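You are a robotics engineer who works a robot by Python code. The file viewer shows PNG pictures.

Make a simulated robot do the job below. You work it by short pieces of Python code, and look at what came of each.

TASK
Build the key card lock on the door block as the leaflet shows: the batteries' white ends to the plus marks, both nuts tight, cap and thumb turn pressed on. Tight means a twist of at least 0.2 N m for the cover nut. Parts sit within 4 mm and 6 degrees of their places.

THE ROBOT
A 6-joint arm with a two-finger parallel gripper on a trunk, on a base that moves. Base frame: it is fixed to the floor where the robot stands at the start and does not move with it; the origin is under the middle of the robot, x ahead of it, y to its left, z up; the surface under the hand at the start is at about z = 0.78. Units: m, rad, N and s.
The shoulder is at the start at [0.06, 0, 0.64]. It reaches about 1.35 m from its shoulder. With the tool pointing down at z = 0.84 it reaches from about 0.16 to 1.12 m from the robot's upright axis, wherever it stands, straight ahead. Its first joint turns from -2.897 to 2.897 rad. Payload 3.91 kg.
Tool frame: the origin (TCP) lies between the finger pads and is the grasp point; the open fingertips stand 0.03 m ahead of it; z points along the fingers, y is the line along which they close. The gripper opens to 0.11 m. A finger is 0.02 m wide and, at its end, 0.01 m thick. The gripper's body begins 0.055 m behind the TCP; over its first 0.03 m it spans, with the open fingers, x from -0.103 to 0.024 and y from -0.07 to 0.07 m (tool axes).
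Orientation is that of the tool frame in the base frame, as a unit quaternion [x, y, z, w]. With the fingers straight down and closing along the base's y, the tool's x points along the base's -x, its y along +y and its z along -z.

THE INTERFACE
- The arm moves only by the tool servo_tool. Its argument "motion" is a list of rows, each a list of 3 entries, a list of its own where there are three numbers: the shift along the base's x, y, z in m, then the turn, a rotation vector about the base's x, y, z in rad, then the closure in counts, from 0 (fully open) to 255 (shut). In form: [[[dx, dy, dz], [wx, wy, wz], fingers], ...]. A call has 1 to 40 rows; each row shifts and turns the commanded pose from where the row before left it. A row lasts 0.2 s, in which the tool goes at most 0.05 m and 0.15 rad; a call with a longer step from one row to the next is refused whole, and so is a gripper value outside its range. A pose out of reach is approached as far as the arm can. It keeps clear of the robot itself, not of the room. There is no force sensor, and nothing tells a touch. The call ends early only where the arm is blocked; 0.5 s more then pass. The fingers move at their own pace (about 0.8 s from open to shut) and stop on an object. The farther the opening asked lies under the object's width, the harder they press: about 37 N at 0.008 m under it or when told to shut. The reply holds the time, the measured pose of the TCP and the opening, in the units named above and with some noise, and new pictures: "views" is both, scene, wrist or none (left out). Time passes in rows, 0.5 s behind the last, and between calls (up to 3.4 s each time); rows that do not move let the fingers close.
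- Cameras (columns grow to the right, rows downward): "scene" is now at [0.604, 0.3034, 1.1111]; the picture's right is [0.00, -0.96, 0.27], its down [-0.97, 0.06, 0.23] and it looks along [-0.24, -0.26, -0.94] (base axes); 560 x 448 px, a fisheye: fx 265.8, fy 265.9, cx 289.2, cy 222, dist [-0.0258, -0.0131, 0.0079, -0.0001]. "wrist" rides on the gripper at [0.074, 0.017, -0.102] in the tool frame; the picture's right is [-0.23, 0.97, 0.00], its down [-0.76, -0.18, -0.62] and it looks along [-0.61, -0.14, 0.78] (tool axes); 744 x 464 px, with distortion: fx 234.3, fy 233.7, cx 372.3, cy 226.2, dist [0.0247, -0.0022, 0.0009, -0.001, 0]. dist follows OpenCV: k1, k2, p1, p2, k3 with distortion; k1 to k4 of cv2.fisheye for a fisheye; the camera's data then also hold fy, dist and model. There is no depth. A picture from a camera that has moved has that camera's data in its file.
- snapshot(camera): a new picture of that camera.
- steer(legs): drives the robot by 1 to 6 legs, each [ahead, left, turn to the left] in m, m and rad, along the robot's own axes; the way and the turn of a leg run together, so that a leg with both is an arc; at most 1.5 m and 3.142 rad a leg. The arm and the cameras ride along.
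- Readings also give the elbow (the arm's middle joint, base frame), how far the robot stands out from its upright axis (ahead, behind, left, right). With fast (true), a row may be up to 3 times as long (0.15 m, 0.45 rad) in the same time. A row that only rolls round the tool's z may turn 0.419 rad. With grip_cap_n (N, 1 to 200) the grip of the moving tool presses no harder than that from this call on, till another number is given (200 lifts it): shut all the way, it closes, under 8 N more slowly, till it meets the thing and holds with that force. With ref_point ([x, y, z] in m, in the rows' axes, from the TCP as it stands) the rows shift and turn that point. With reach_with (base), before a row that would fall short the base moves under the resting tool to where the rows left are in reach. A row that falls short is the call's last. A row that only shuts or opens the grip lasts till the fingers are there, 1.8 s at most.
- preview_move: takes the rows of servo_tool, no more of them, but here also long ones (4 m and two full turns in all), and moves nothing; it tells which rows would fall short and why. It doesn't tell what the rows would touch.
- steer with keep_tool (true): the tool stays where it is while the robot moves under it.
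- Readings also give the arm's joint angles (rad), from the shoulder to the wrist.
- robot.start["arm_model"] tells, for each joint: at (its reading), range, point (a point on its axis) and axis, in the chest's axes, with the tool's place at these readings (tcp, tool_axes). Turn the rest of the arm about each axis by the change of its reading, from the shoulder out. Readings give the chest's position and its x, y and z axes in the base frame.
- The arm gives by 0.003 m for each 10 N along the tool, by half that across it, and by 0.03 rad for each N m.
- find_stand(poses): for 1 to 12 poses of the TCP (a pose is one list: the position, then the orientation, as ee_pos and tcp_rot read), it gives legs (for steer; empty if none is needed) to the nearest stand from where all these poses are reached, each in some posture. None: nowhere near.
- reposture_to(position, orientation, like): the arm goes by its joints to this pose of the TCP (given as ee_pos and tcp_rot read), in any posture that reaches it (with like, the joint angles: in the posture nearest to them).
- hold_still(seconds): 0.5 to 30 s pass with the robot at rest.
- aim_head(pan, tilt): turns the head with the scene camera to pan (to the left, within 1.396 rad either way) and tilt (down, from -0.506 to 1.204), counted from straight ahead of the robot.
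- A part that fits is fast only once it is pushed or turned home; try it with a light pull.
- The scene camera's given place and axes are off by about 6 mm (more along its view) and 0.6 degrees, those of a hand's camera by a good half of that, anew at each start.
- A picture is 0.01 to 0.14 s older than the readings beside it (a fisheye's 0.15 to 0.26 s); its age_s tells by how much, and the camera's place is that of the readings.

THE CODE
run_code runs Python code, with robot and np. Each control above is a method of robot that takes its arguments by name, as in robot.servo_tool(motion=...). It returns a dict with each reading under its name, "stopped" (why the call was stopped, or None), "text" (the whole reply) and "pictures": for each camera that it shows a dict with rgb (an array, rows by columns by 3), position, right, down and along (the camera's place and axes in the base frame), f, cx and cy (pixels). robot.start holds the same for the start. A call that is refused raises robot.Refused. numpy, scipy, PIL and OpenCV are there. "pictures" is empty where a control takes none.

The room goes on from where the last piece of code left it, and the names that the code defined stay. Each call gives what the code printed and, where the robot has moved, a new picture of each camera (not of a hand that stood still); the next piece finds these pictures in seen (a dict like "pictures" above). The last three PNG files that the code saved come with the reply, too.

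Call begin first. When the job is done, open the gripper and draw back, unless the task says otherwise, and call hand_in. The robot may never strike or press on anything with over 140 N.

Request:
begin()

```text
The code runs in /workdir/runs/start0.
t: 0.0
ee_pos: [0.5179, 0.3299, 1.0772]
tcp_rot: [0.0, 1.0, -0.001, -0.001]
grip_width: 0.1101
joint angles: [-0.627, -0.054, 0.0, 1.62, 0.0, 1.574, 0.627]
elbow: [0.0713, 0.0073, 1.2346]
robot x, y, heading: [-0.0021, 0.004, 0.002]
stands out: [0.637, 0.305, 0.4, 0.305]
chest position: [0.0601, -0.0003, 0.64]
chest axes: [[1.0, 0.0, -0.0024], [0.0, 1.0, -0.0011], [0.0024, 0.0011, 1.0]]
head pan, tilt: [-0.274, 0.239]
at 0 s; pictures: scene, wrist
```

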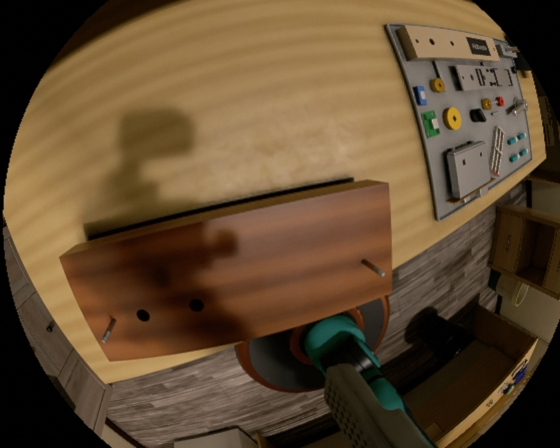

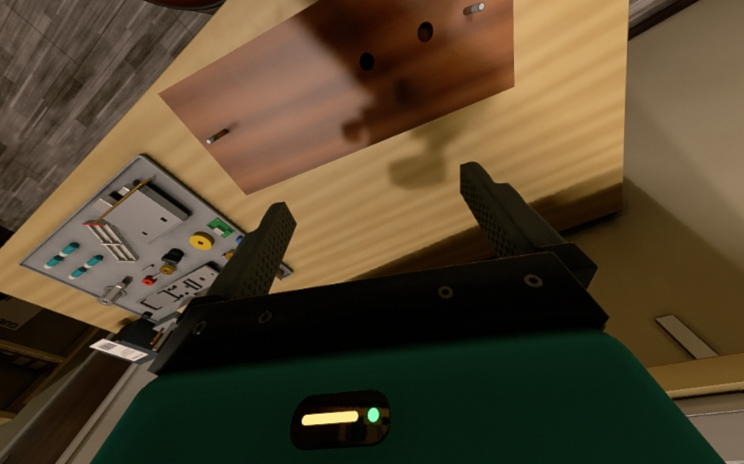

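```python
for k,v in robot.start.items():
    if k!='pictures': print(k, v)
for c,p in robot.start['pictures'].items():
    print(c,{k:v for k,v in p.items() if k!='rgb'})
import os; print(os.getcwd(), os.listdir('.'))
print([m for m in dir(robot) if not m.startswith('_')])
import time
```

```text
stopped None
text t: 0.0
ee_pos: [0.5179, 0.3299, 1.0772]
tcp_rot: [0.0, 1.0, -0.001, -0.001]
grip_width: 0.1101
joint angles: [-0.627, -0.054, 0.0, 1.62, 0.0, 1.574, 0.627]
elbow: [0.0713, 0.0073, 1.2346]
robot x, y, heading: [-0.0021, 0.004, 0.002]
stands out: [0.637, 0.305, 0.4, 0.305]
chest position: [0.0601, -0.0003, 0.64]
chest axes: [[1.0, 0.0, -0.0024], [0.0, 1.0, -0.0011], [0.0024, 0.0011, 1.0]]
head pan, tilt: [-0.274, 0.239]
t 0.0
ee_pos [0.5179, 0.3299, 1.0772]
tcp_rot [0.0, 1.0, -0.001, -0.001]
grip_width 0.1101
joint angles [-0.627, -0.054, 0.0, 1.62, 0.0, 1.574, 0.627]
elbow [0.0713, 0.0073, 1.2346]
robot x, y, heading [-0.0021, 0.004, 0.002]
stands out [0.637, 0.305, 0.4, 0.305]
chest position [0.0601, -0.0003, 0.64]
chest axes [[1.0, 0.0, -0.0024], [0.0, 1.0, -0.0011], [0.0024, 0.0011, 1.0]]
head pan, tilt [-0.274, 0.239]
arm_model {'at': [-0.62657, -0.05411, 0.0, 1.61932, -0.00087, 1.57516, 0.62657], 'range': [[-2.86234, 2.86234], [-1.46608, 2.05949], [0.0, 0.0], [0.03491, 2.56563], [-2.86234, 2.86234], [-2.00713, 2.00713], [-3.00197, 3.00197]], 'point': [[-0.0012, -0.0005, -0.1493], [-0.0015, -0.0007, 0.0007], [-0.0098, -0.0065, 0.1782], [0.0084, 0.007, 0.5951], [0.15, 0.1094, 0.6428], [0.4514, 0.3276, 0.6458], [0.4517, 0.3277, 0.5758]], 'axis': [[0.0024, 0.0011, -1.0], [-0.5863, 0.8101, -0.0006], [0.0, 0.0, 0.0], [-0.5863, 0.8101, -0.0006], [0.8101, 0.5863, 0.0081], [-0.5863, 0.8101, -0.0014], [0.0039, 0.0011, -1.0]], 'slides': [False, False, False, False,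 False, False, False], 'tcp': [0.4522, 0.3278, 0.4408], 'tool_axes': [[-1.0, 0.0, -0.0039], [0.0, 1.0, 0.0011], [0.0039, 0.0011, -1.0]]}
scene {'position': array([0.604 , 0.3034, 1.1111]), 'right': array([ 2.000e-04, -9.626e-01,  2.708e-01]), 'down': array([-0.9713,  0.0642,  0.2292]), 'along': array([-0.238 , -0.2631, -0.935 ]), 'f': 265.8, 'cx': 289.2, 'cy': 222.0, 'fy': 265.9, 'dist': array([-0.0258, -0.0131,  0.0079, -0.0001]), 'model': 'fisheye', 'age_s': 0.199}
wrist {'position': array([0.4435, 0.3476, 1.1794]), 'right': array([ 2.278e-01,  9.737e-01, -9.000e-04]), 'down': array([ 0.762 , -0.1778,  0.6226]), 'along': array([ 0.6061, -0.1426, -0.7825]), 'f': 234.3, 'cx': 372.3, 'cy': 226.2, 'fy': 233.7, 'dist': array([ 0.0247, -0.0022,  0.0009, -0.001 ,  0.    ]), 'model': 'radial', 'age_s': 0.027}
/workdir/runs/start0 ['now.json', '.link', '.new', '.mark', '.shown', 'printed.txt', 'pics']
['Refused', 'start']
at 0 s; pictures: none, as the robot has not moved
```

```python
import cv2, json
from PIL import Image
from scipy.spatial.transform import Rotation as Rot
np.set_printoptions(precision=4, suppress=True)
def save(img,name,scale=1,crop=None):
    if crop is not None:
        x0,y0,x1,y1=crop; img=img[y0:y1,x0:x1]
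    if scale!=1: img=cv2.resize(img,None,fx=scale,fy=scale,interpolation=cv2.INTER_CUBIC)
    Image.fromarray(img).save(name)
def camR(p): return np.array([p['right'],p['down'],p['along']]).T
def camK(p): return np.array([[p['f'],0,p['cx']],[0,p.get('fy',p['f']),p['cy']],[0,0,1.]])
def project(p,X):
    X=np.atleast_2d(np.array(X,float)); Y=(X-p['position'])@camR(p)
    if p['model']=='fisheye':
        r=np.hypot(Y[:,0],Y[:,1])+1e-12; th=np.arctan2(r,Y[:,2]); k=p['dist']
        thd=th*(1+k[0]*th**2+k[1]*th**4+k[2]*th**6+k[3]*th**8)
        return np.stack([p['f']*thd*Y[:,0]/r+p['cx'],p['fy']*thd*Y[:,1]/r+p['cy']],1)
    x=Y[:,0]/Y[:,2]; y=Y[:,1]/Y[:,2]; k1,k2,p1,p2,k3=p['dist']; r2=x*x+y*y
    s=1+k1*r2+k2*r2**2+k3*r2**3
    xd=x*s+2*p1*x*y+p2*(r2+2*x*x); yd=y*s+p1*(r2+2*y*y)+2*p2*x*y
    return np.stack([p['f']*xd+p['cx'],p['fy']*yd+p['cy']],1)
def ray(p,uv):
    uv=np.atleast_2d(np.array(uv,float))
    if p['model']=='fisheye':
        x=(uv[:,0]-p['cx'])/p['f']; y=(uv[:,1]-p['cy'])/p['fy']; thd=np.hypot(x,y)+1e-12; k=p['dist']; th=thd.copy()
        for i in range(20): th=thd/(1+k[0]*th**2+k[1]*th**4+k[2]*th**6+k[3]*th**8)
        d=np.stack([np.sin(th)*x/thd,np.sin(th)*y/thd,np.cos(th)],1)
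    else:
        n=cv2.undistortPointsIter(uv.reshape(-1,1,2),camK(p),np.array(p['dist'],float),None,None,(cv2.TERM_CRITERIA_COUNT,50,0)).reshape(-1,2)
        d=np.c_[n,np.ones(len(n))]
    d=d@camR(p).T
    return d/np.linalg.norm(d,axis=1,keepdims=True)
def onz(p,uv,z):
    d=ray(p,uv); t=(z-p['position'][2])/d[:,2]
    return p['position']+d*t[:,None]
def tri(obs):
    A=np.zeros((3,3)); b=np.zeros(3)
    for p,uv in obs:
        d=ray(p,uv)[0]; M=np.eye(3)-np.outer(d,d); A+=M; b+=M@p['position']
    X=np.linalg.solve(A,b)
    return X,[np.round(project(p,X)[0]-np.array(uv),1) for p,uv in obs]
P0=robot.start['pictures']
save(P0['scene']['rgb'],'a.png',4,(370,0,560,230))
save(P0['wrist']['rgb'],'b.png',4,(0,140,310,380))
print(onz(P0['scene'],[(385,25),(437,220),(531,160),(500,38)],0.78))
print(onz(P0['scene'],[(60,257),(388,182),(392,291),(108,361)],0.82))
print(onz(P0['wrist'],[(159,94),(247,194),(514,86)],0.82))
print(tri([(P0['scene'],(60,257)),(P0['wrist'],(514,86))]))
print(tri([(P0['scene'],(388,182)),(P0['wrist'],(247,194))]))
print(tri([(P0['scene'],(452,118)),(P0['wrist'],(202,241))]))
```

```text
[[ 0.8416  0.047   0.78  ]
 [ 0.5048 -0.0718  0.78  ]
 [ 0.6623 -0.5487  0.78  ]
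 [ 0.999  -0.3897  0.78  ]]
[[0.504  0.5255 0.82  ]
 [0.5762 0.0834 0.82  ]
 [0.407  0.0534 0.82  ]
 [0.3335 0.5045 0.82  ]]
[[0.438  0.0578 0.82  ]
 [0.6014 0.0847 0.82  ]
 [0.5343 0.5174 0.82  ]]
(array([0.5209, 0.4923, 0.8675]), [array([-2. , -0.5]), array([-2.3, -0.7])])
(array([0.5807, 0.1191, 0.8671]), [array([-0.1, -0. ]), array([-0.,  0.])])
(array([ 0.694 , -0.0867,  0.7973]), [array([ 1.1, -0.1]), array([ 0.9, -0.7])])
at 0 s; pictures: a.png, b.png
```

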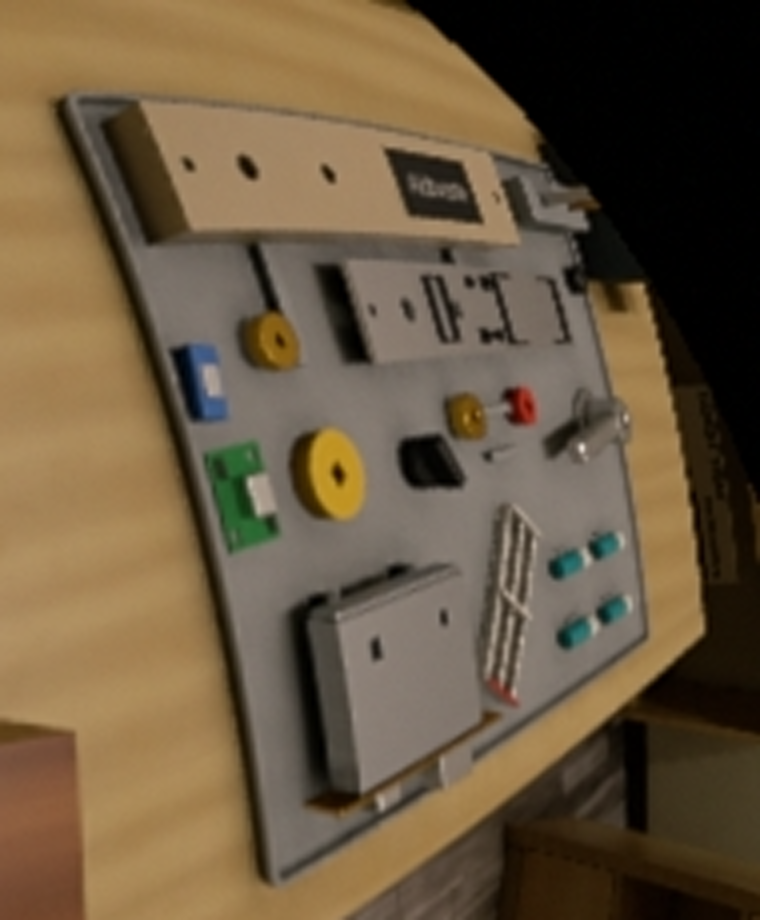

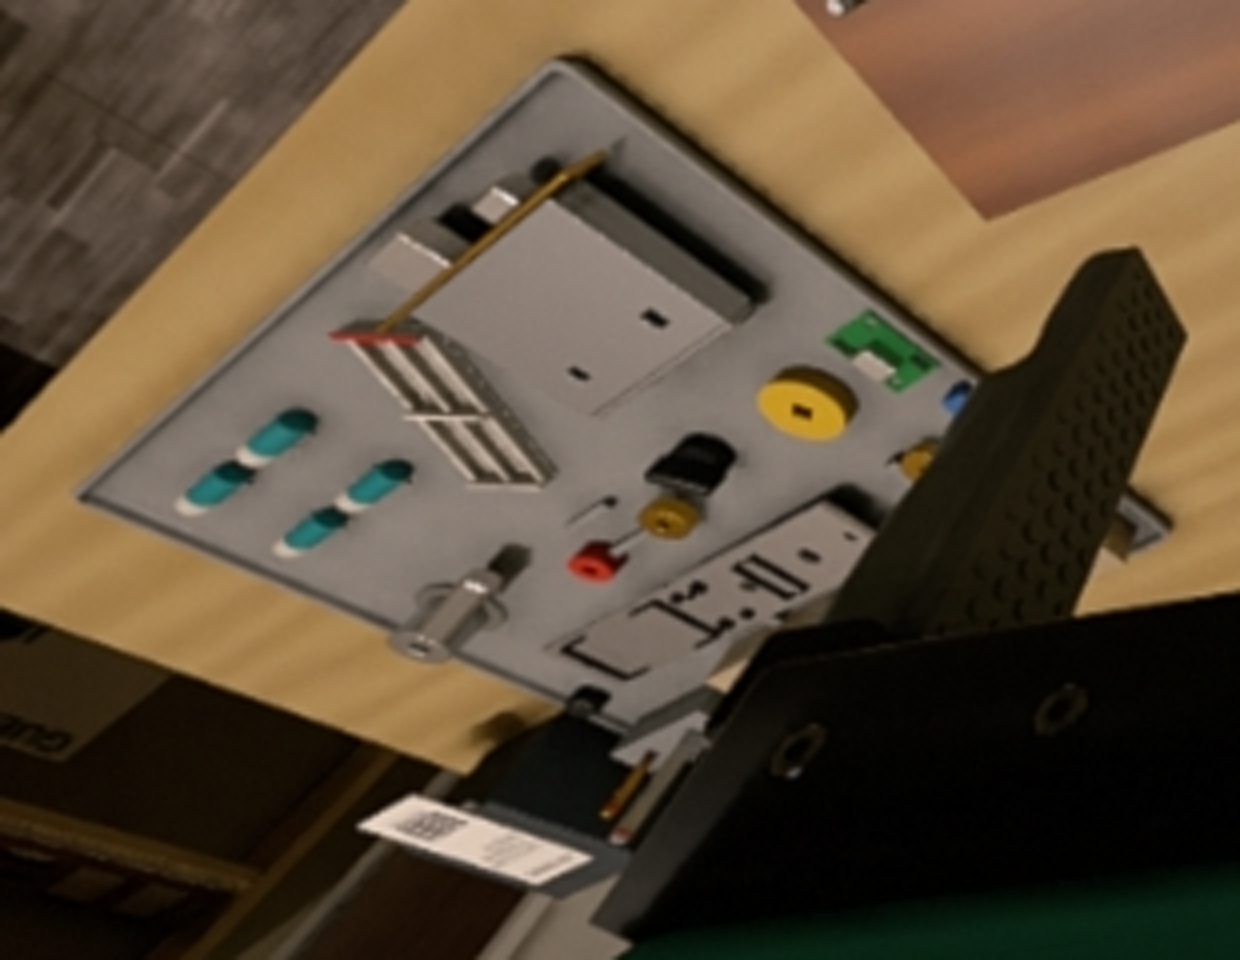

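```python
S={'r':robot.start}
def pos(): return np.array(S['r']['ee_pos'],float)
def rot(): return Rot.from_quat(S['r']['tcp_rot'])
G={'g':0}
def upd(r):
    S['r']=r
    if r.get('stopped'): print('STOPPED',r['stopped'])
    return r
def st():
    r=S['r']; print('t',r['t'],'pos',r['ee_pos'],'rot',r['tcp_rot'],'w',r['grip_width'],'q',r['joint angles'])
RD=Rot.from_quat([0,1,0,0])
def Ryaw(deg): return Rot.from_euler('z',deg,degrees=True)*RD
def rows_to(p0,R0,p1,R1,g,v=0.04,w=0.12):
    dp=np.array(p1)-p0; dw=(R1*R0.inv()).as_rotvec()
    n=max(1,int(np.ceil(np.linalg.norm(dp)/v)),int(np.ceil(np.linalg.norm(dw)/w)))
    return [[list(map(float,dp/n)),list(map(float,dw/n)),int(g)] for i in range(n)]
r=upd(robot.servo_tool(motion=rows_to(pos(),rot(),[0.55,0.1,1.2],RD,0),views='both'))
print(r['text'])
for c,p in r['pictures'].items():
    print(c,{k:v for k,v in p.items() if k!='rgb'})
```

```text
t: 2.7
ee_pos: [0.5457, 0.0989, 1.1979]
tcp_rot: [0.0, 1.0, -0.001, -0.001]
grip_width: 0.1101
joint angles: [-0.201, -0.126, 0.0, 1.463, -0.002, 1.805, 0.201]
elbow: [0.0306, -0.0059, 1.235]
joints allow a turn about the tool's z of: [2.443, -2.967]
robot x, y, heading: [-0.0021, 0.004, 0.002]
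stands out: [0.665, 0.305, 0.305, 0.305]
chest position: [0.06, -0.0008, 0.64]
chest axes: [[1.0, -0.0001, -0.0022], [0.0001, 1.0, -0.0002], [0.0022, 0.0002, 1.0]]
head pan, tilt: [-0.274, 0.239]
scene {'position': array([0.6325, 0.0719, 1.2335]), 'right': array([ 0.0004, -0.9626,  0.271 ]), 'down': array([-0.9711,  0.0643,  0.2299]), 'along': array([-0.2388, -0.2633, -0.9347]), 'f': 265.8, 'cx': 289.2, 'cy': 222.0, 'fy': 265.9, 'dist': array([-0.0258, -0.0131,  0.0079, -0.0001]), 'model': 'fisheye', 'age_s': 0.203}
wrist {'position': array([0.4715, 0.1151, 1.3018]), 'right': array([ 0.2278,  0.9737, -0.0026]), 'down': array([ 0.763 , -0.1769,  0.6218]), 'along': array([ 0.6049, -0.1436, -0.7833]), 'f': 234.3, 'cx': 372.3, 'cy': 226.2, 'fy': 233.7, 'dist': array([ 0.0247, -0.0022,  0.0009, -0.001 ,  0.    ]), 'model': 'radial', 'age_s': 0.031}
at 3 s; pictures: scene, wrist
```

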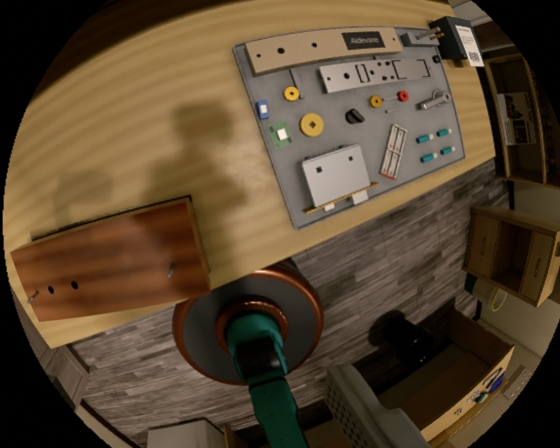

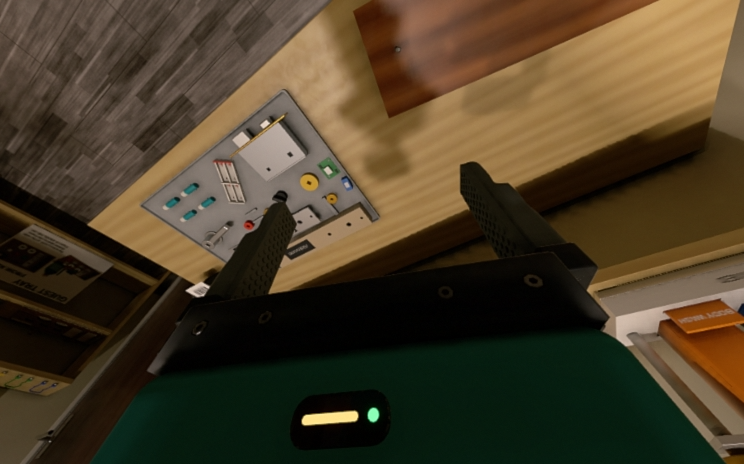

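```python
for i in range(4):
    r=upd(robot.hold_still(seconds=0.5)); st()
r=upd(robot.servo_tool(motion=rows_to(pos(),rot(),[0.75,-0.25,1.15],RD,0),views='both')); st()
for c,p in r['pictures'].items():
    print(c,rot().inv().apply(p['position']-pos()), rot().inv().apply(p['along']))
```

```text
t 3.2 pos [0.5459, 0.0993, 1.1978] rot [0.0, 1.0, -0.001, -0.001] w 0.1101 q [-0.202, -0.126, 0.0, 1.463, -0.002, 1.805, 0.201]
t 3.7 pos [0.5459, 0.0993, 1.1978] rot [0.0, 1.0, -0.001, -0.001] w 0.1101 q [-0.202, -0.126, 0.0, 1.463, -0.002, 1.805, 0.201]
t 4.2 pos [0.5459, 0.0993, 1.1978] rot [0.0, 1.0, -0.001, -0.001] w 0.1101 q [-0.202, -0.126, 0.0, 1.463, -0.002, 1.805, 0.201]
t 4.7 pos [0.5459, 0.0992, 1.1978] rot [0.0, 1.0, -0.001, -0.001] w 0.1101 q [-0.202, -0.126, 0.0, 1.463, -0.002, 1.805, 0.201]
t 7.6 pos [0.7508, -0.248, 1.1518] rot [0.0, 1.0, 0.003, 0.001] w 0.1101 q [0.349, 0.274, 0.0, 1.08, 0.007, 1.782, -0.346]
scene [-0.0873 -0.0282 -0.0355] [ 0.2354 -0.2631  0.9356]
wrist [ 0.0739  0.0161 -0.1034] [-0.609  -0.1427  0.7802]
at 8 s; pictures: scene, wrist
```

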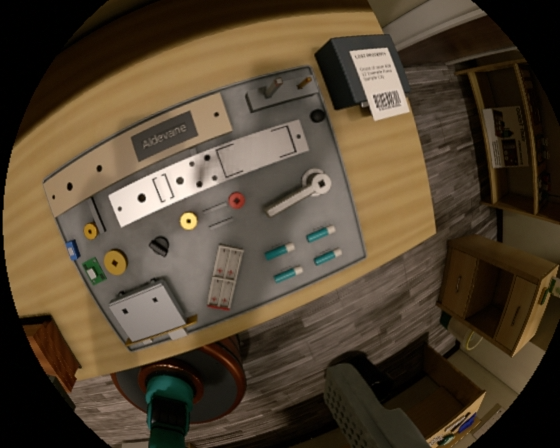

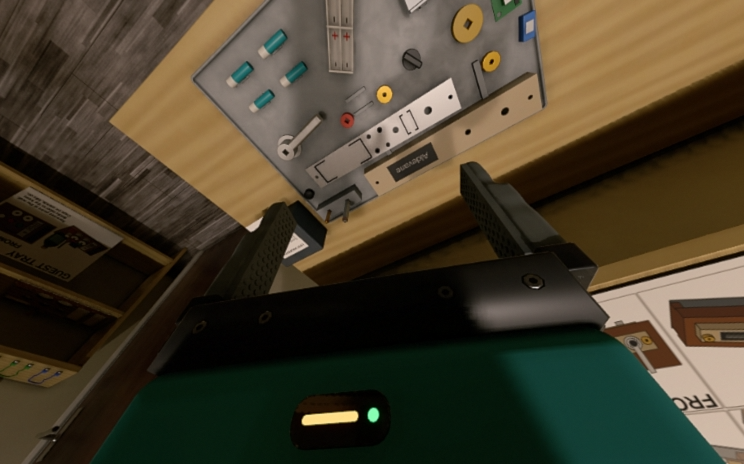

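```python
p=r['pictures']['wrist']; print(p['position'],ray(p,[(680,330),(600,295),(740,260)]))
def move(p1,R1=None,g=None,views='both',v=0.04,w=0.12,**kw):
    if g is not None: G['g']=g
    if R1 is None: R1=rot()
    rows=rows_to(pos(),rot(),p1,R1,G['g'],v,w)
    while rows:
        r=upd(robot.servo_tool(motion=rows[:40],views=views if len(rows)<=40 else 'none',**kw)); rows=rows[40:]
    return r
R1=Rot.from_euler('y',-60,degrees=True)*RD
print(robot.preview_move(motion=rows_to(pos(),rot(),[0.7,0.0,1.2],R1,0))['text'])
r=move([0.7,0.0,1.2],R1); st()
```

```text
[ 0.6767 -0.2325  1.2551] [[ 0.732   0.6108 -0.3018]
 [ 0.7411  0.5229 -0.4211]
 [ 0.5829  0.7195 -0.3776]]
every row is in reach
t 10.2 pos [0.7026, -0.0012, 1.1989] rot [0.0, 0.866, 0.001, 0.5] w 0.1101 q [0.003, -0.216, 0.0, 1.735, 0.009, 0.574, -0.009]
at 10 s; pictures: scene, wrist
```

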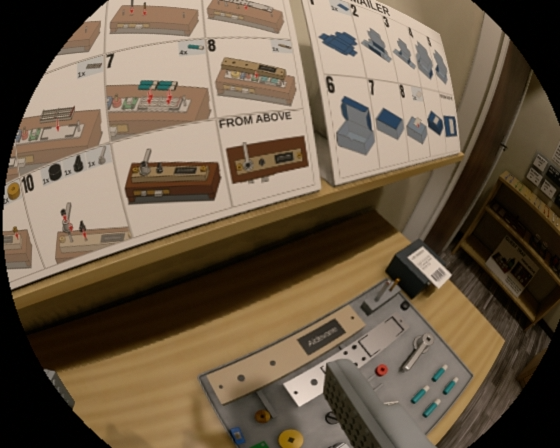

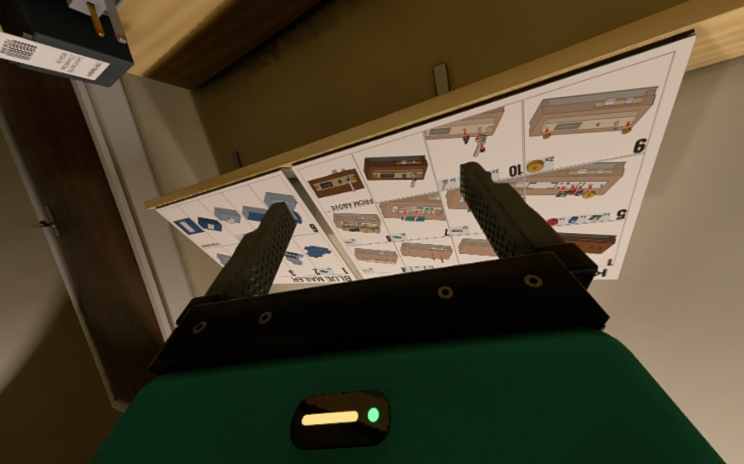

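```python
ps,pw=r['pictures']['scene'],r['pictures']['wrist']
print(tri([(ps,(320,190)),(pw,(295,167))]))
print(tri([(ps,(333,184)),(pw,(281,171))]))
print(tri([(ps,(265,158)),(pw,(336,182))]))
print(tri([(ps,(172,181)),(pw,(395,168))]))
print(tri([(ps,(10,192)),(pw,(536,166))]))
print(tri([(ps,(211,47)),(pw,(386,226))]))
print(ray(pw,[(694,35),(617,279)]),pw['position'])
save(ps['rgb'],'a.png',3,(0,0,340,300))
```

```text
(array([ 0.936, -0.137,  1.124]), [array([-2.5, -0.2]), array([-1.8,  0.6])])
(array([ 0.948 , -0.1623,  1.1229]), [array([0.9, 0.1]), array([ 0.7, -0.2])])
(array([ 0.9473, -0.0777,  1.1582]), [array([0.9, 0.2]), array([ 0.6, -0. ])])
(array([0.9147, 0.0149, 1.1585]), [array([-1.6, -0.4]), array([-1.1, -0.1])])
(array([0.8774, 0.1736, 1.1935]), [array([-0.8, -0.3]), array([-0.7, -0.4])])
(array([ 1.0521, -0.0204,  1.2587]), [array([2.3, 1. ]), array([1.5, 0.4])])
[[ 0.6837  0.7016 -0.2007]
 [ 0.733   0.5638  0.3807]] [0.5783 0.0167 1.1877]
at 10 s; pictures: a.png
```

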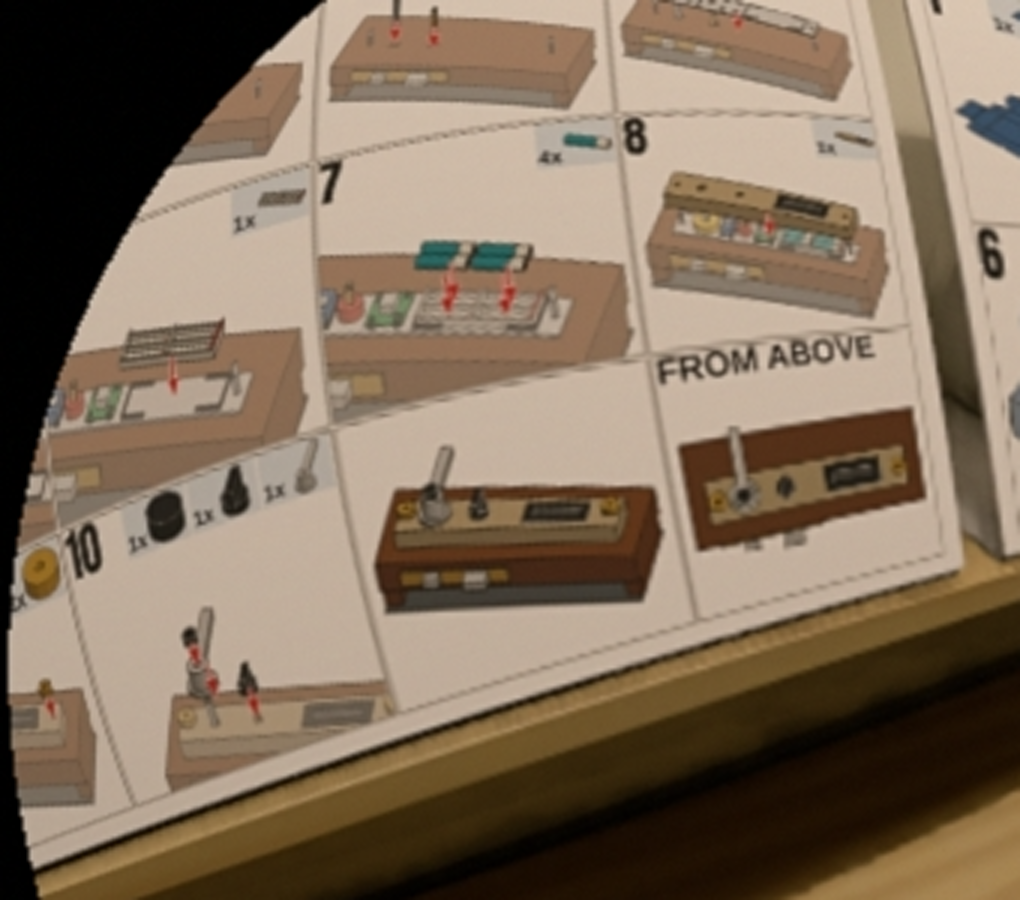

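```python
CAM={}
for c,p in r['pictures'].items():
    CAM[c]=(rot().inv().apply(p['position']-pos()), rot().inv()*Rot.from_matrix(camR(p)))
def look_pose(c,cpos,target,up=(0,0,1)):
    a=np.array(target,float)-np.array(cpos,float); a/=np.linalg.norm(a)
    rt=np.cross(a,up); rt/=np.linalg.norm(rt); dn=np.cross(a,rt)
    Rc=Rot.from_matrix(np.array([rt,dn,a]).T)
    Rt=Rc*CAM[c][1].inv()
    return np.array(cpos)-Rt.apply(CAM[c][0]),Rt
p1,R1=look_pose('scene',[0.72,0.03,1.42],[0.96,0.09,1.24])
print(p1,R1.as_matrix())
print(robot.preview_move(motion=rows_to(pos(),rot(),p1,R1,0))['text'])
r=move(p1,R1); st()
L=[r['pictures']['scene']]
save(L[0]['rgb'],'a.png',3)
```

```text
[0.7033 0.0621 1.3297] [[-0.3685 -0.4751  0.799 ]
 [-0.0915  0.8739  0.4774]
 [-0.9251  0.1029 -0.3655]]
every row is in reach
t 11.8 pos [0.7029, 0.0636, 1.333] rot [-0.174, 0.808, 0.178, 0.534] w 0.1101 q [0.07, -0.15, 0.0, 1.478, 0.773, 0.852, -0.707]
at 12 s; pictures: scene, wrist, a.png
```

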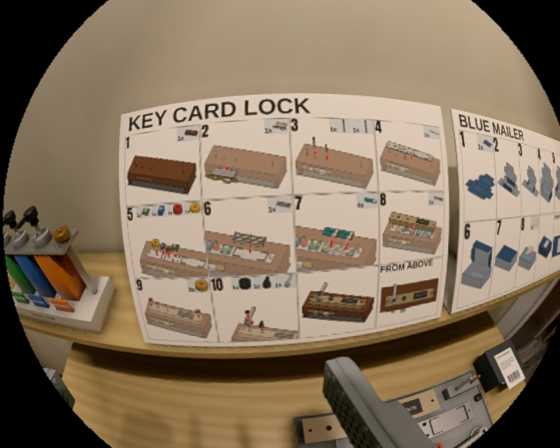

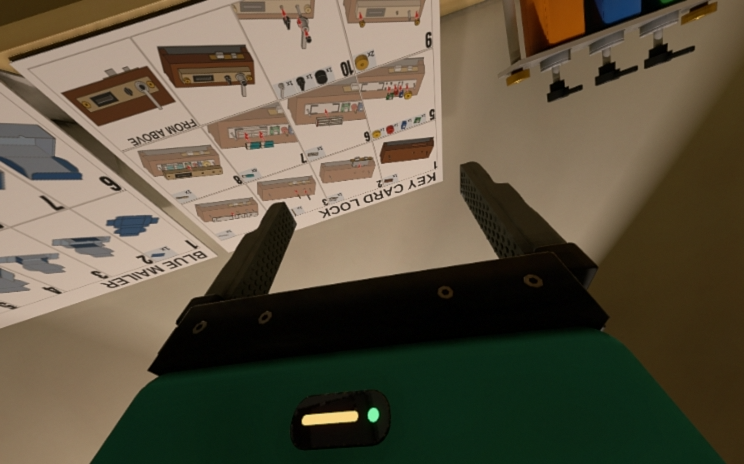

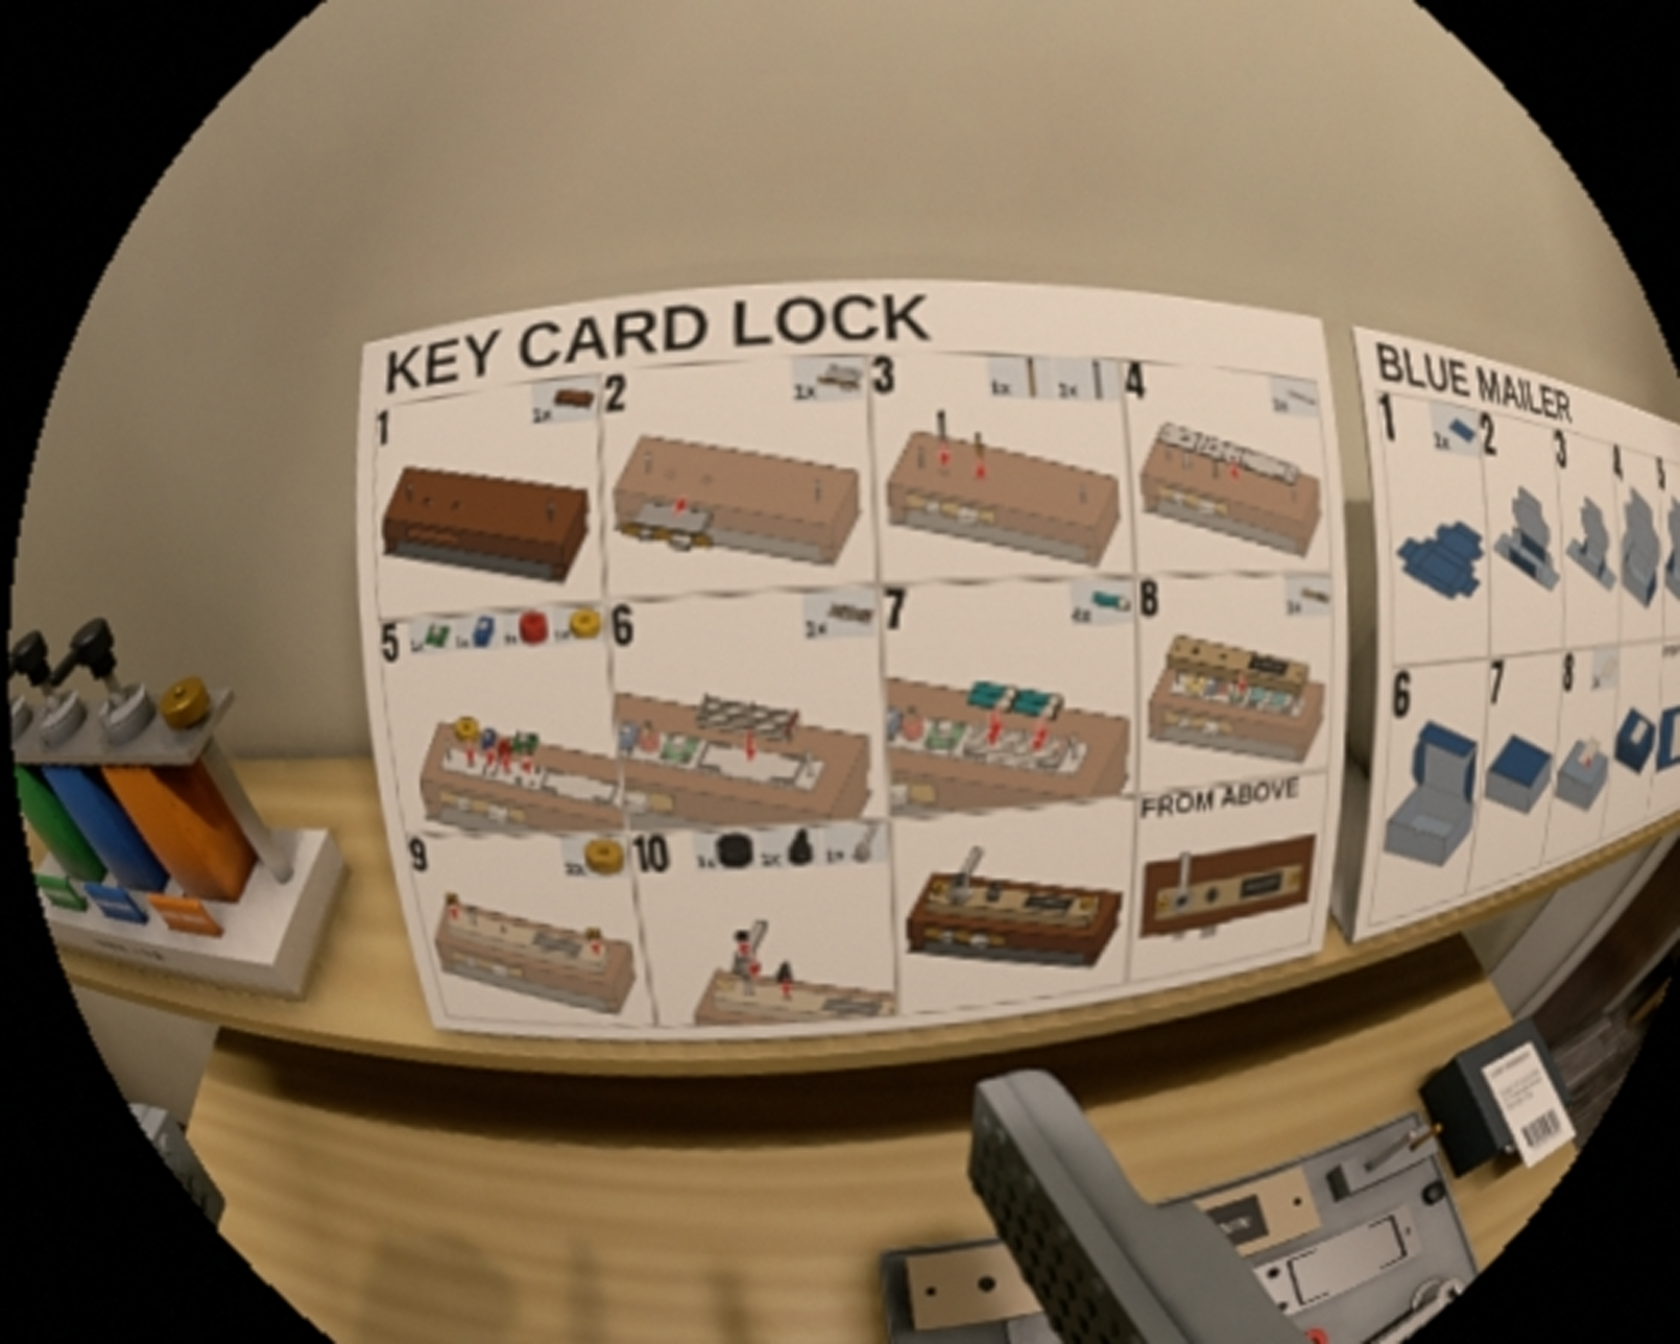

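```python
ps2,pw2=r['pictures']['scene'],r['pictures']['wrist']
BR=tri([(ps,(320,190)),(pw,(295,167)),(ps2,(441,316))]);print(BR)
BL=tri([(pw,(694,35)),(ps2,(145,342))]);print(BL)
TL=tri([(pw,(617,279)),(ps2,(121,114)),(pw2,(442,181))]);print(TL)
TR=tri([(ps2,(441,106)),(pw2,(229,251))]);print(TR)
BR,BL,TL=BR[0],BL[0],TL[0]
lu=BR-BL; lv=TL-BL; ln=np.cross(lu,lv); ln/=np.linalg.norm(ln); print(lu,lv,ln)
```

```text
(array([ 0.9446, -0.1409,  1.1213]), [array([-2.2, -2.9]), array([-2.1, -0.2]), array([-0.6,  1.3])])
(array([0.8098, 0.2542, 1.1197]), [array([-0.1, -0. ]), array([-0.,  0.])])
(array([0.9474, 0.2993, 1.3794]), [array([-1. ,  0.1]), array([-0.1, -0.2]), array([ 0.5, -0.4])])
(array([ 1.0913, -0.095 ,  1.3793]), [array([ 1.2, -0.1]), array([ 0.8, -0.7])])
[ 0.1348 -0.395   0.0016] [0.1376 0.0452 0.2597] [-0.8271 -0.2803  0.4871]
at 12 s; pictures: none, as the robot has not moved
```

```python
def rectify(p,O,U,V,w,h):
    a,b=np.meshgrid((np.arange(w)+.5)/w,(np.arange(h)+.5)/h)
    X=O+a[...,None]*U+b[...,None]*V
    uv=project(p,X.reshape(-1,3)).reshape(h,w,2).astype(np.float32)
    return cv2.remap(p['rgb'],uv[...,0],uv[...,1],cv2.INTER_CUBIC)
def panel_c(i,j): return BL+lu*(0.02+0.96*(j+.5)/4)+lv*(0.03+0.85*(2.5-i)/3)
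lvn=lv/np.linalg.norm(lv)
def panel_pose(i,j,d=0.11):
    c=panel_c(i,j); cp=c+ln*d
    return look_pose('scene',cp,c-lvn*d*np.tan(np.radians(17)),up=lvn)
tips=np.array([[0.01,0.065,0.03],[0.01,-0.065,0.03],[-0.01,-0.065,0.03],[-0.01,0.065,0.03],[-0.103,-0.07,-0.055],[-0.103,0.07,-0.055],[0.024,0.07,-0.055],[0.024,-0.07,-0.055],[0.09,0.017,-0.1]])
for i in range(3):
    p1,R1=panel_pose(i,1); T=p1+R1.apply(tips); print(p1,((T-BL)@ln).min(), T[:4])
LP={}
def shoot(i,j):
    p1,R1=panel_pose(i,j); move(p1,R1,views='none'); r=upd(robot.hold_still(seconds=0.5))
    p=robot.snapshot(camera='scene')['pictures']['scene']; LP[i,j]=p
    c=panel_c(i,j)
    return rectify(p,c-lu*0.14+lv*0.165,lu*0.28,-lv*0.33,900,750)
for j,n in zip(range(3),'abc'):
    save(shoot(0,j),n+'.png')
st()
```

```text
[0.8375 0.1325 1.2783] 0.041577915683358606 [[0.819  0.201  1.2641]
 [0.8868 0.0918 1.2448]
 [0.897  0.0951 1.2616]
 [0.8292 0.2043 1.281 ]]
[0.7985 0.1197 1.2048] 0.04157791568335873 [[0.78   0.1882 1.1906]
 [0.8478 0.079  1.1712]
 [0.858  0.0823 1.1881]
 [0.7902 0.1915 1.2074]]
[0.7595 0.1069 1.1312] 0.041577915683358765 [[0.741  0.1754 1.117 ]
 [0.8088 0.0662 1.0976]
 [0.819  0.0695 1.1145]
 [0.7512 0.1787 1.1339]]
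t 17.4 pos [0.8659, 0.0377, 1.2771] rot [-0.204, 0.846, 0.197, 0.452] w 0.1101 q [0.105, 0.162, 0.0, 1.18, 0.74, 1.052, -0.698]
at 17 s; pictures: scene, wrist, a.png, b.png, c.png
```

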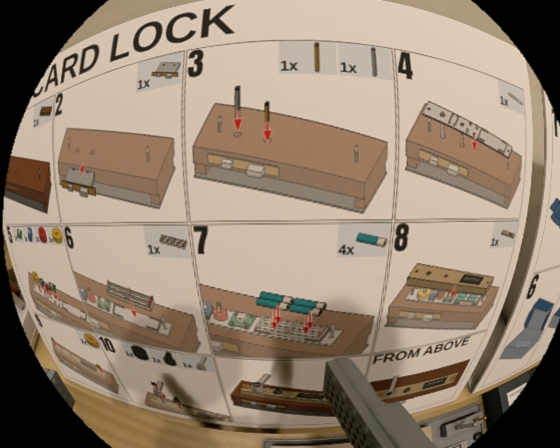

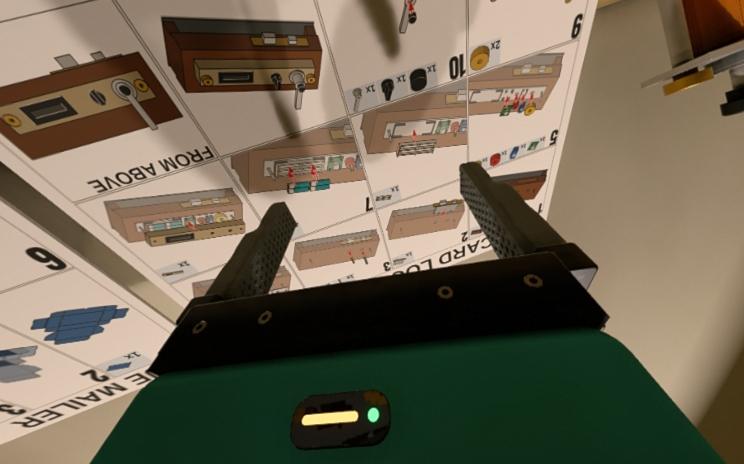

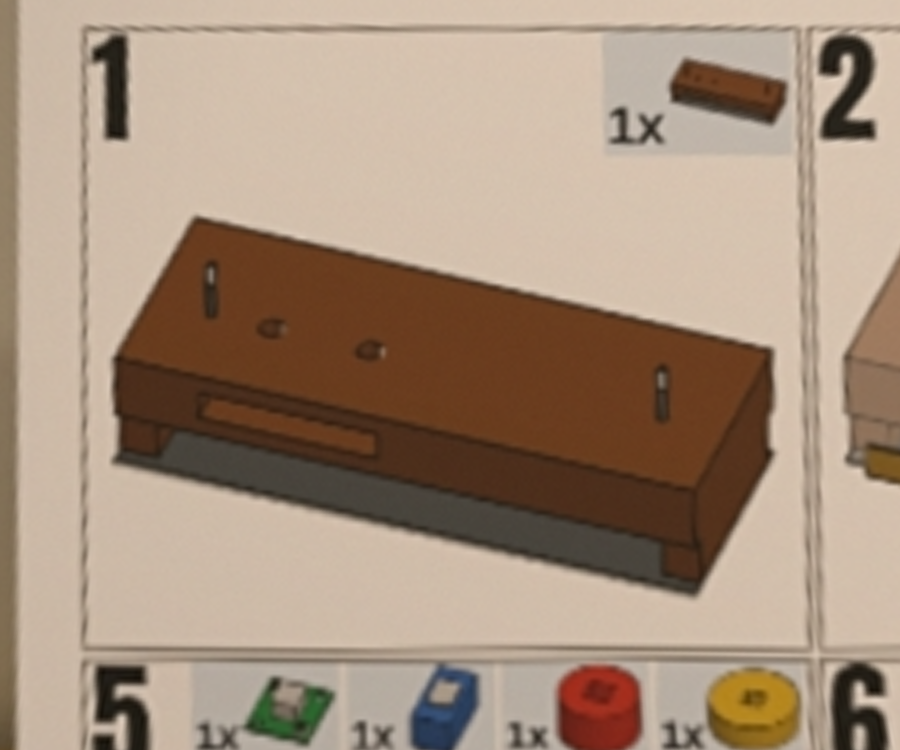

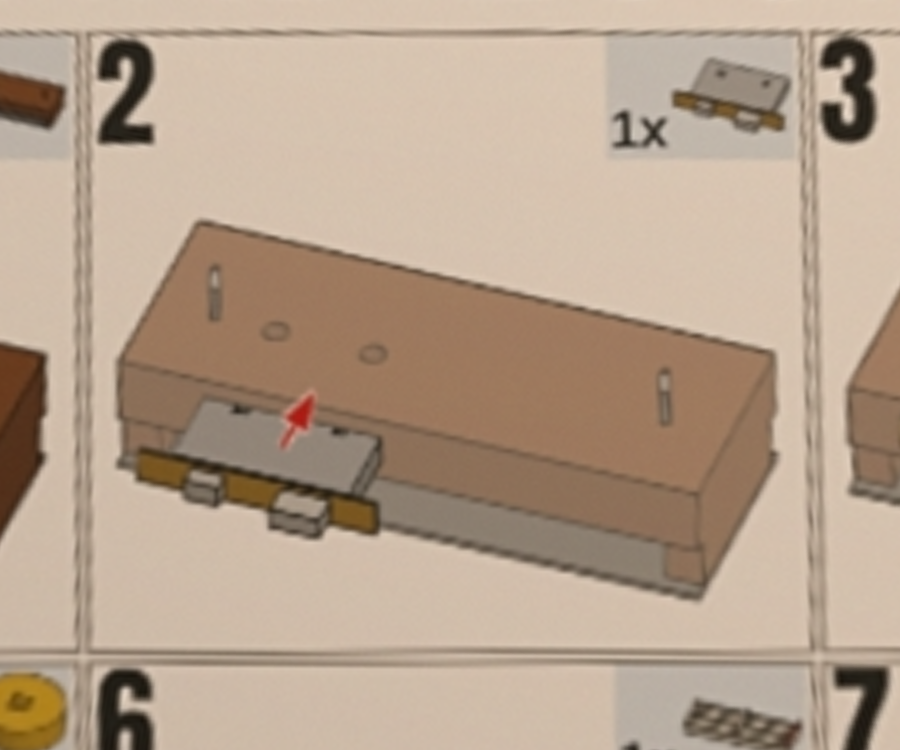

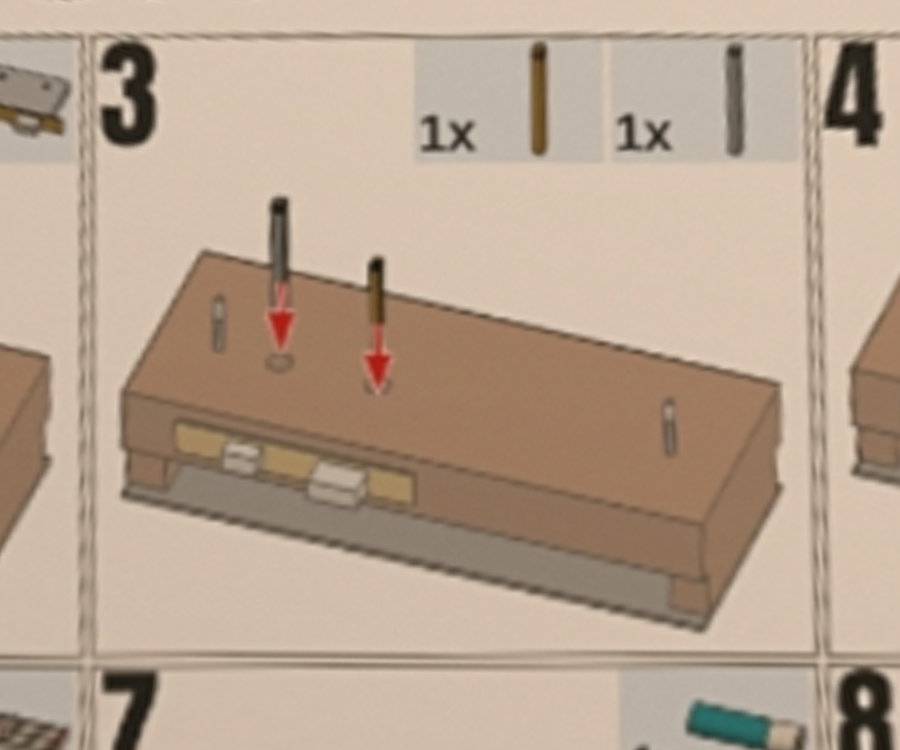

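```python
for (i,j),n in zip([(0,3),(1,3),(1,2)],'abc'):
    save(shoot(i,j),n+'.png')
st()
```

```text
t 22.9 pos [0.8334, 0.0213, 1.2041] rot [-0.205, 0.846, 0.198, 0.452] w 0.1101 q [0.133, 0.077, 0.0, 1.422, 0.827, 0.96, -0.853]
at 23 s; pictures: scene, wrist, a.png, b.png, c.png
```

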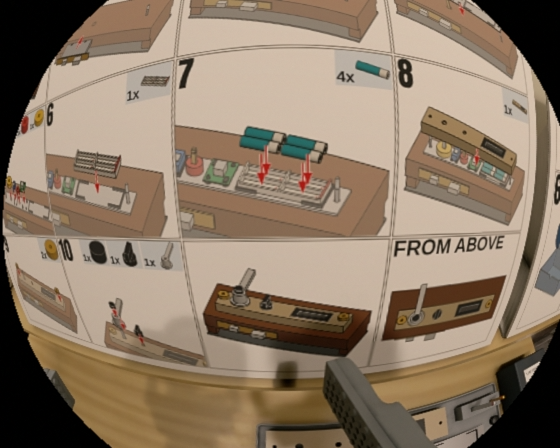

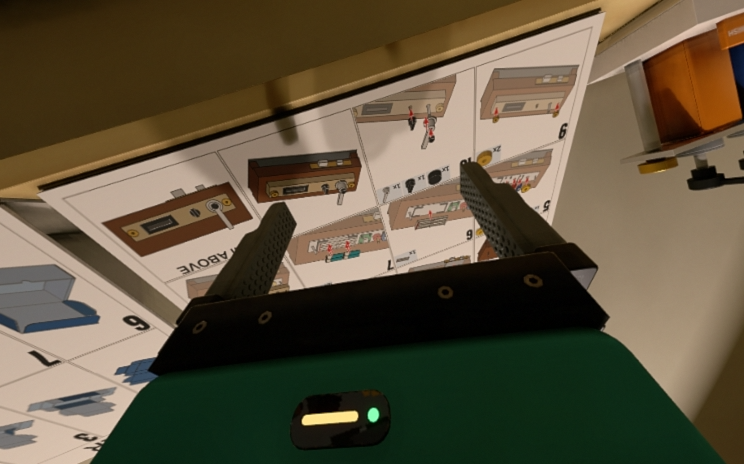

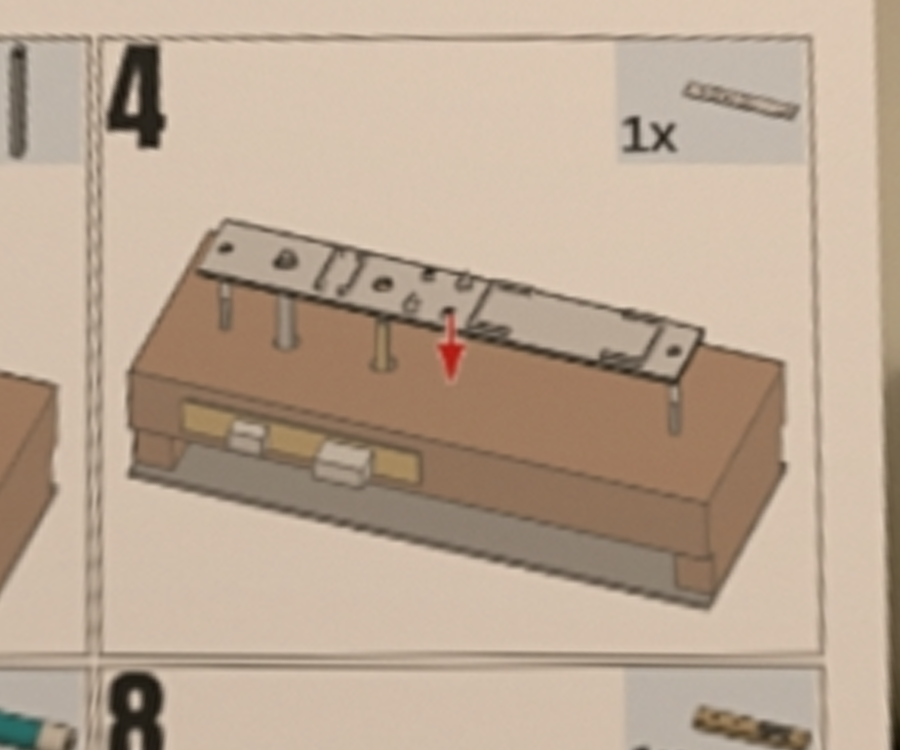

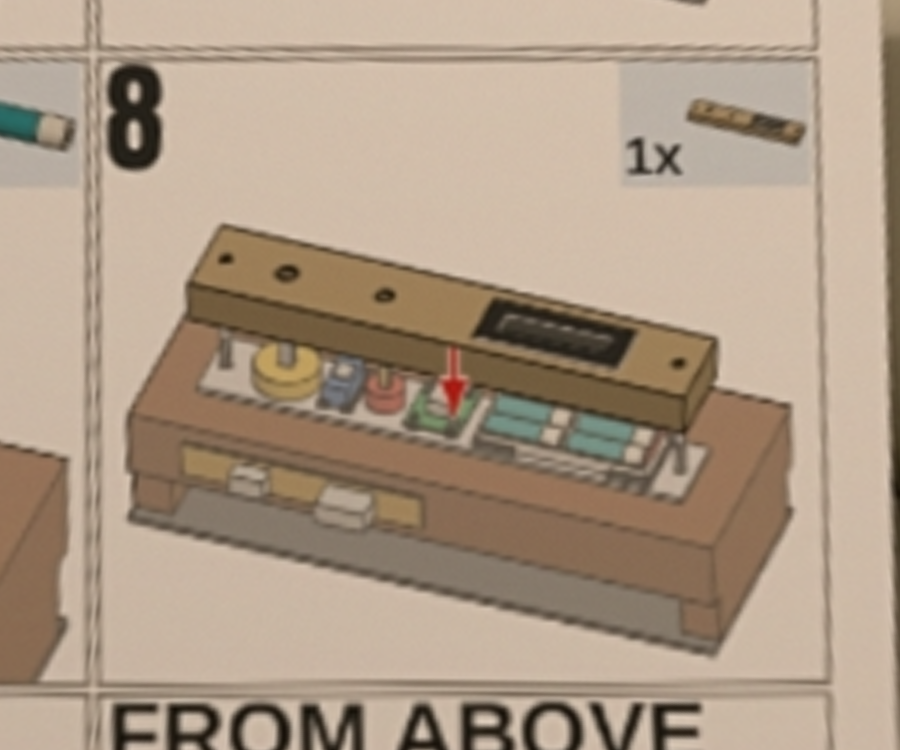

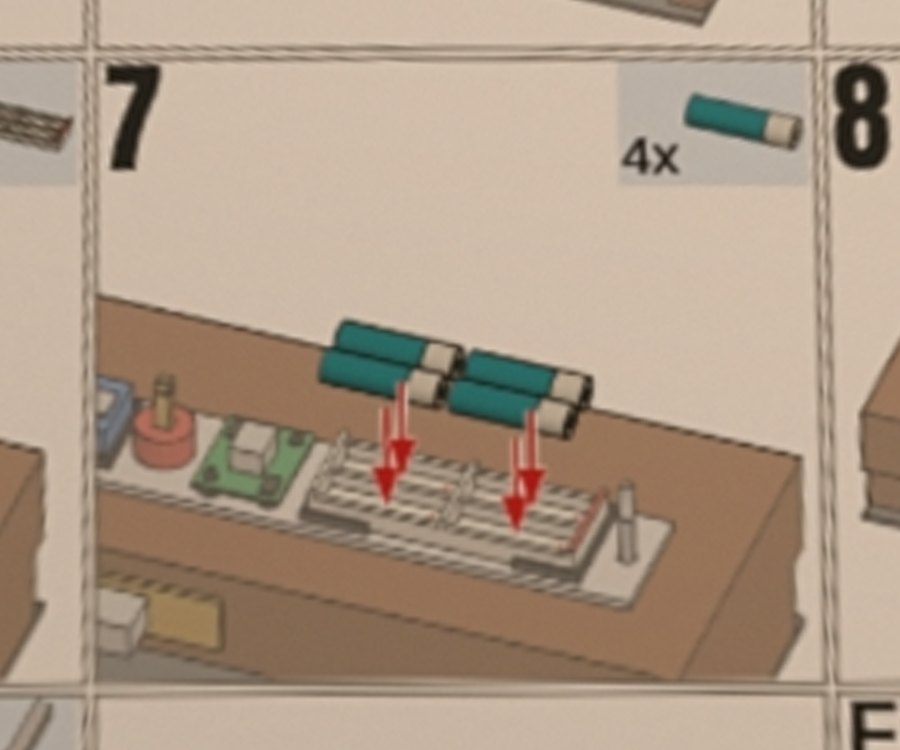

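```python
for (i,j),n in zip([(1,1),(1,0)],'ab'):
    save(shoot(i,j),n+'.png')
p=LP[1,0]; c=panel_c(1,0)
save(rectify(p,c-lu*0.09+lv*0.03,lu*0.2,-lv*0.15,1200,640),'c.png')
st()
```

```text
t 26.5 pos [0.7675, 0.2123, 1.2048] rot [-0.205, 0.847, 0.194, 0.45] w 0.1101 q [-0.188, -0.028, 0.0, 1.536, 0.588, 0.744, -0.536]
at 26 s; pictures: scene, wrist, a.png, b.png, c.png
```

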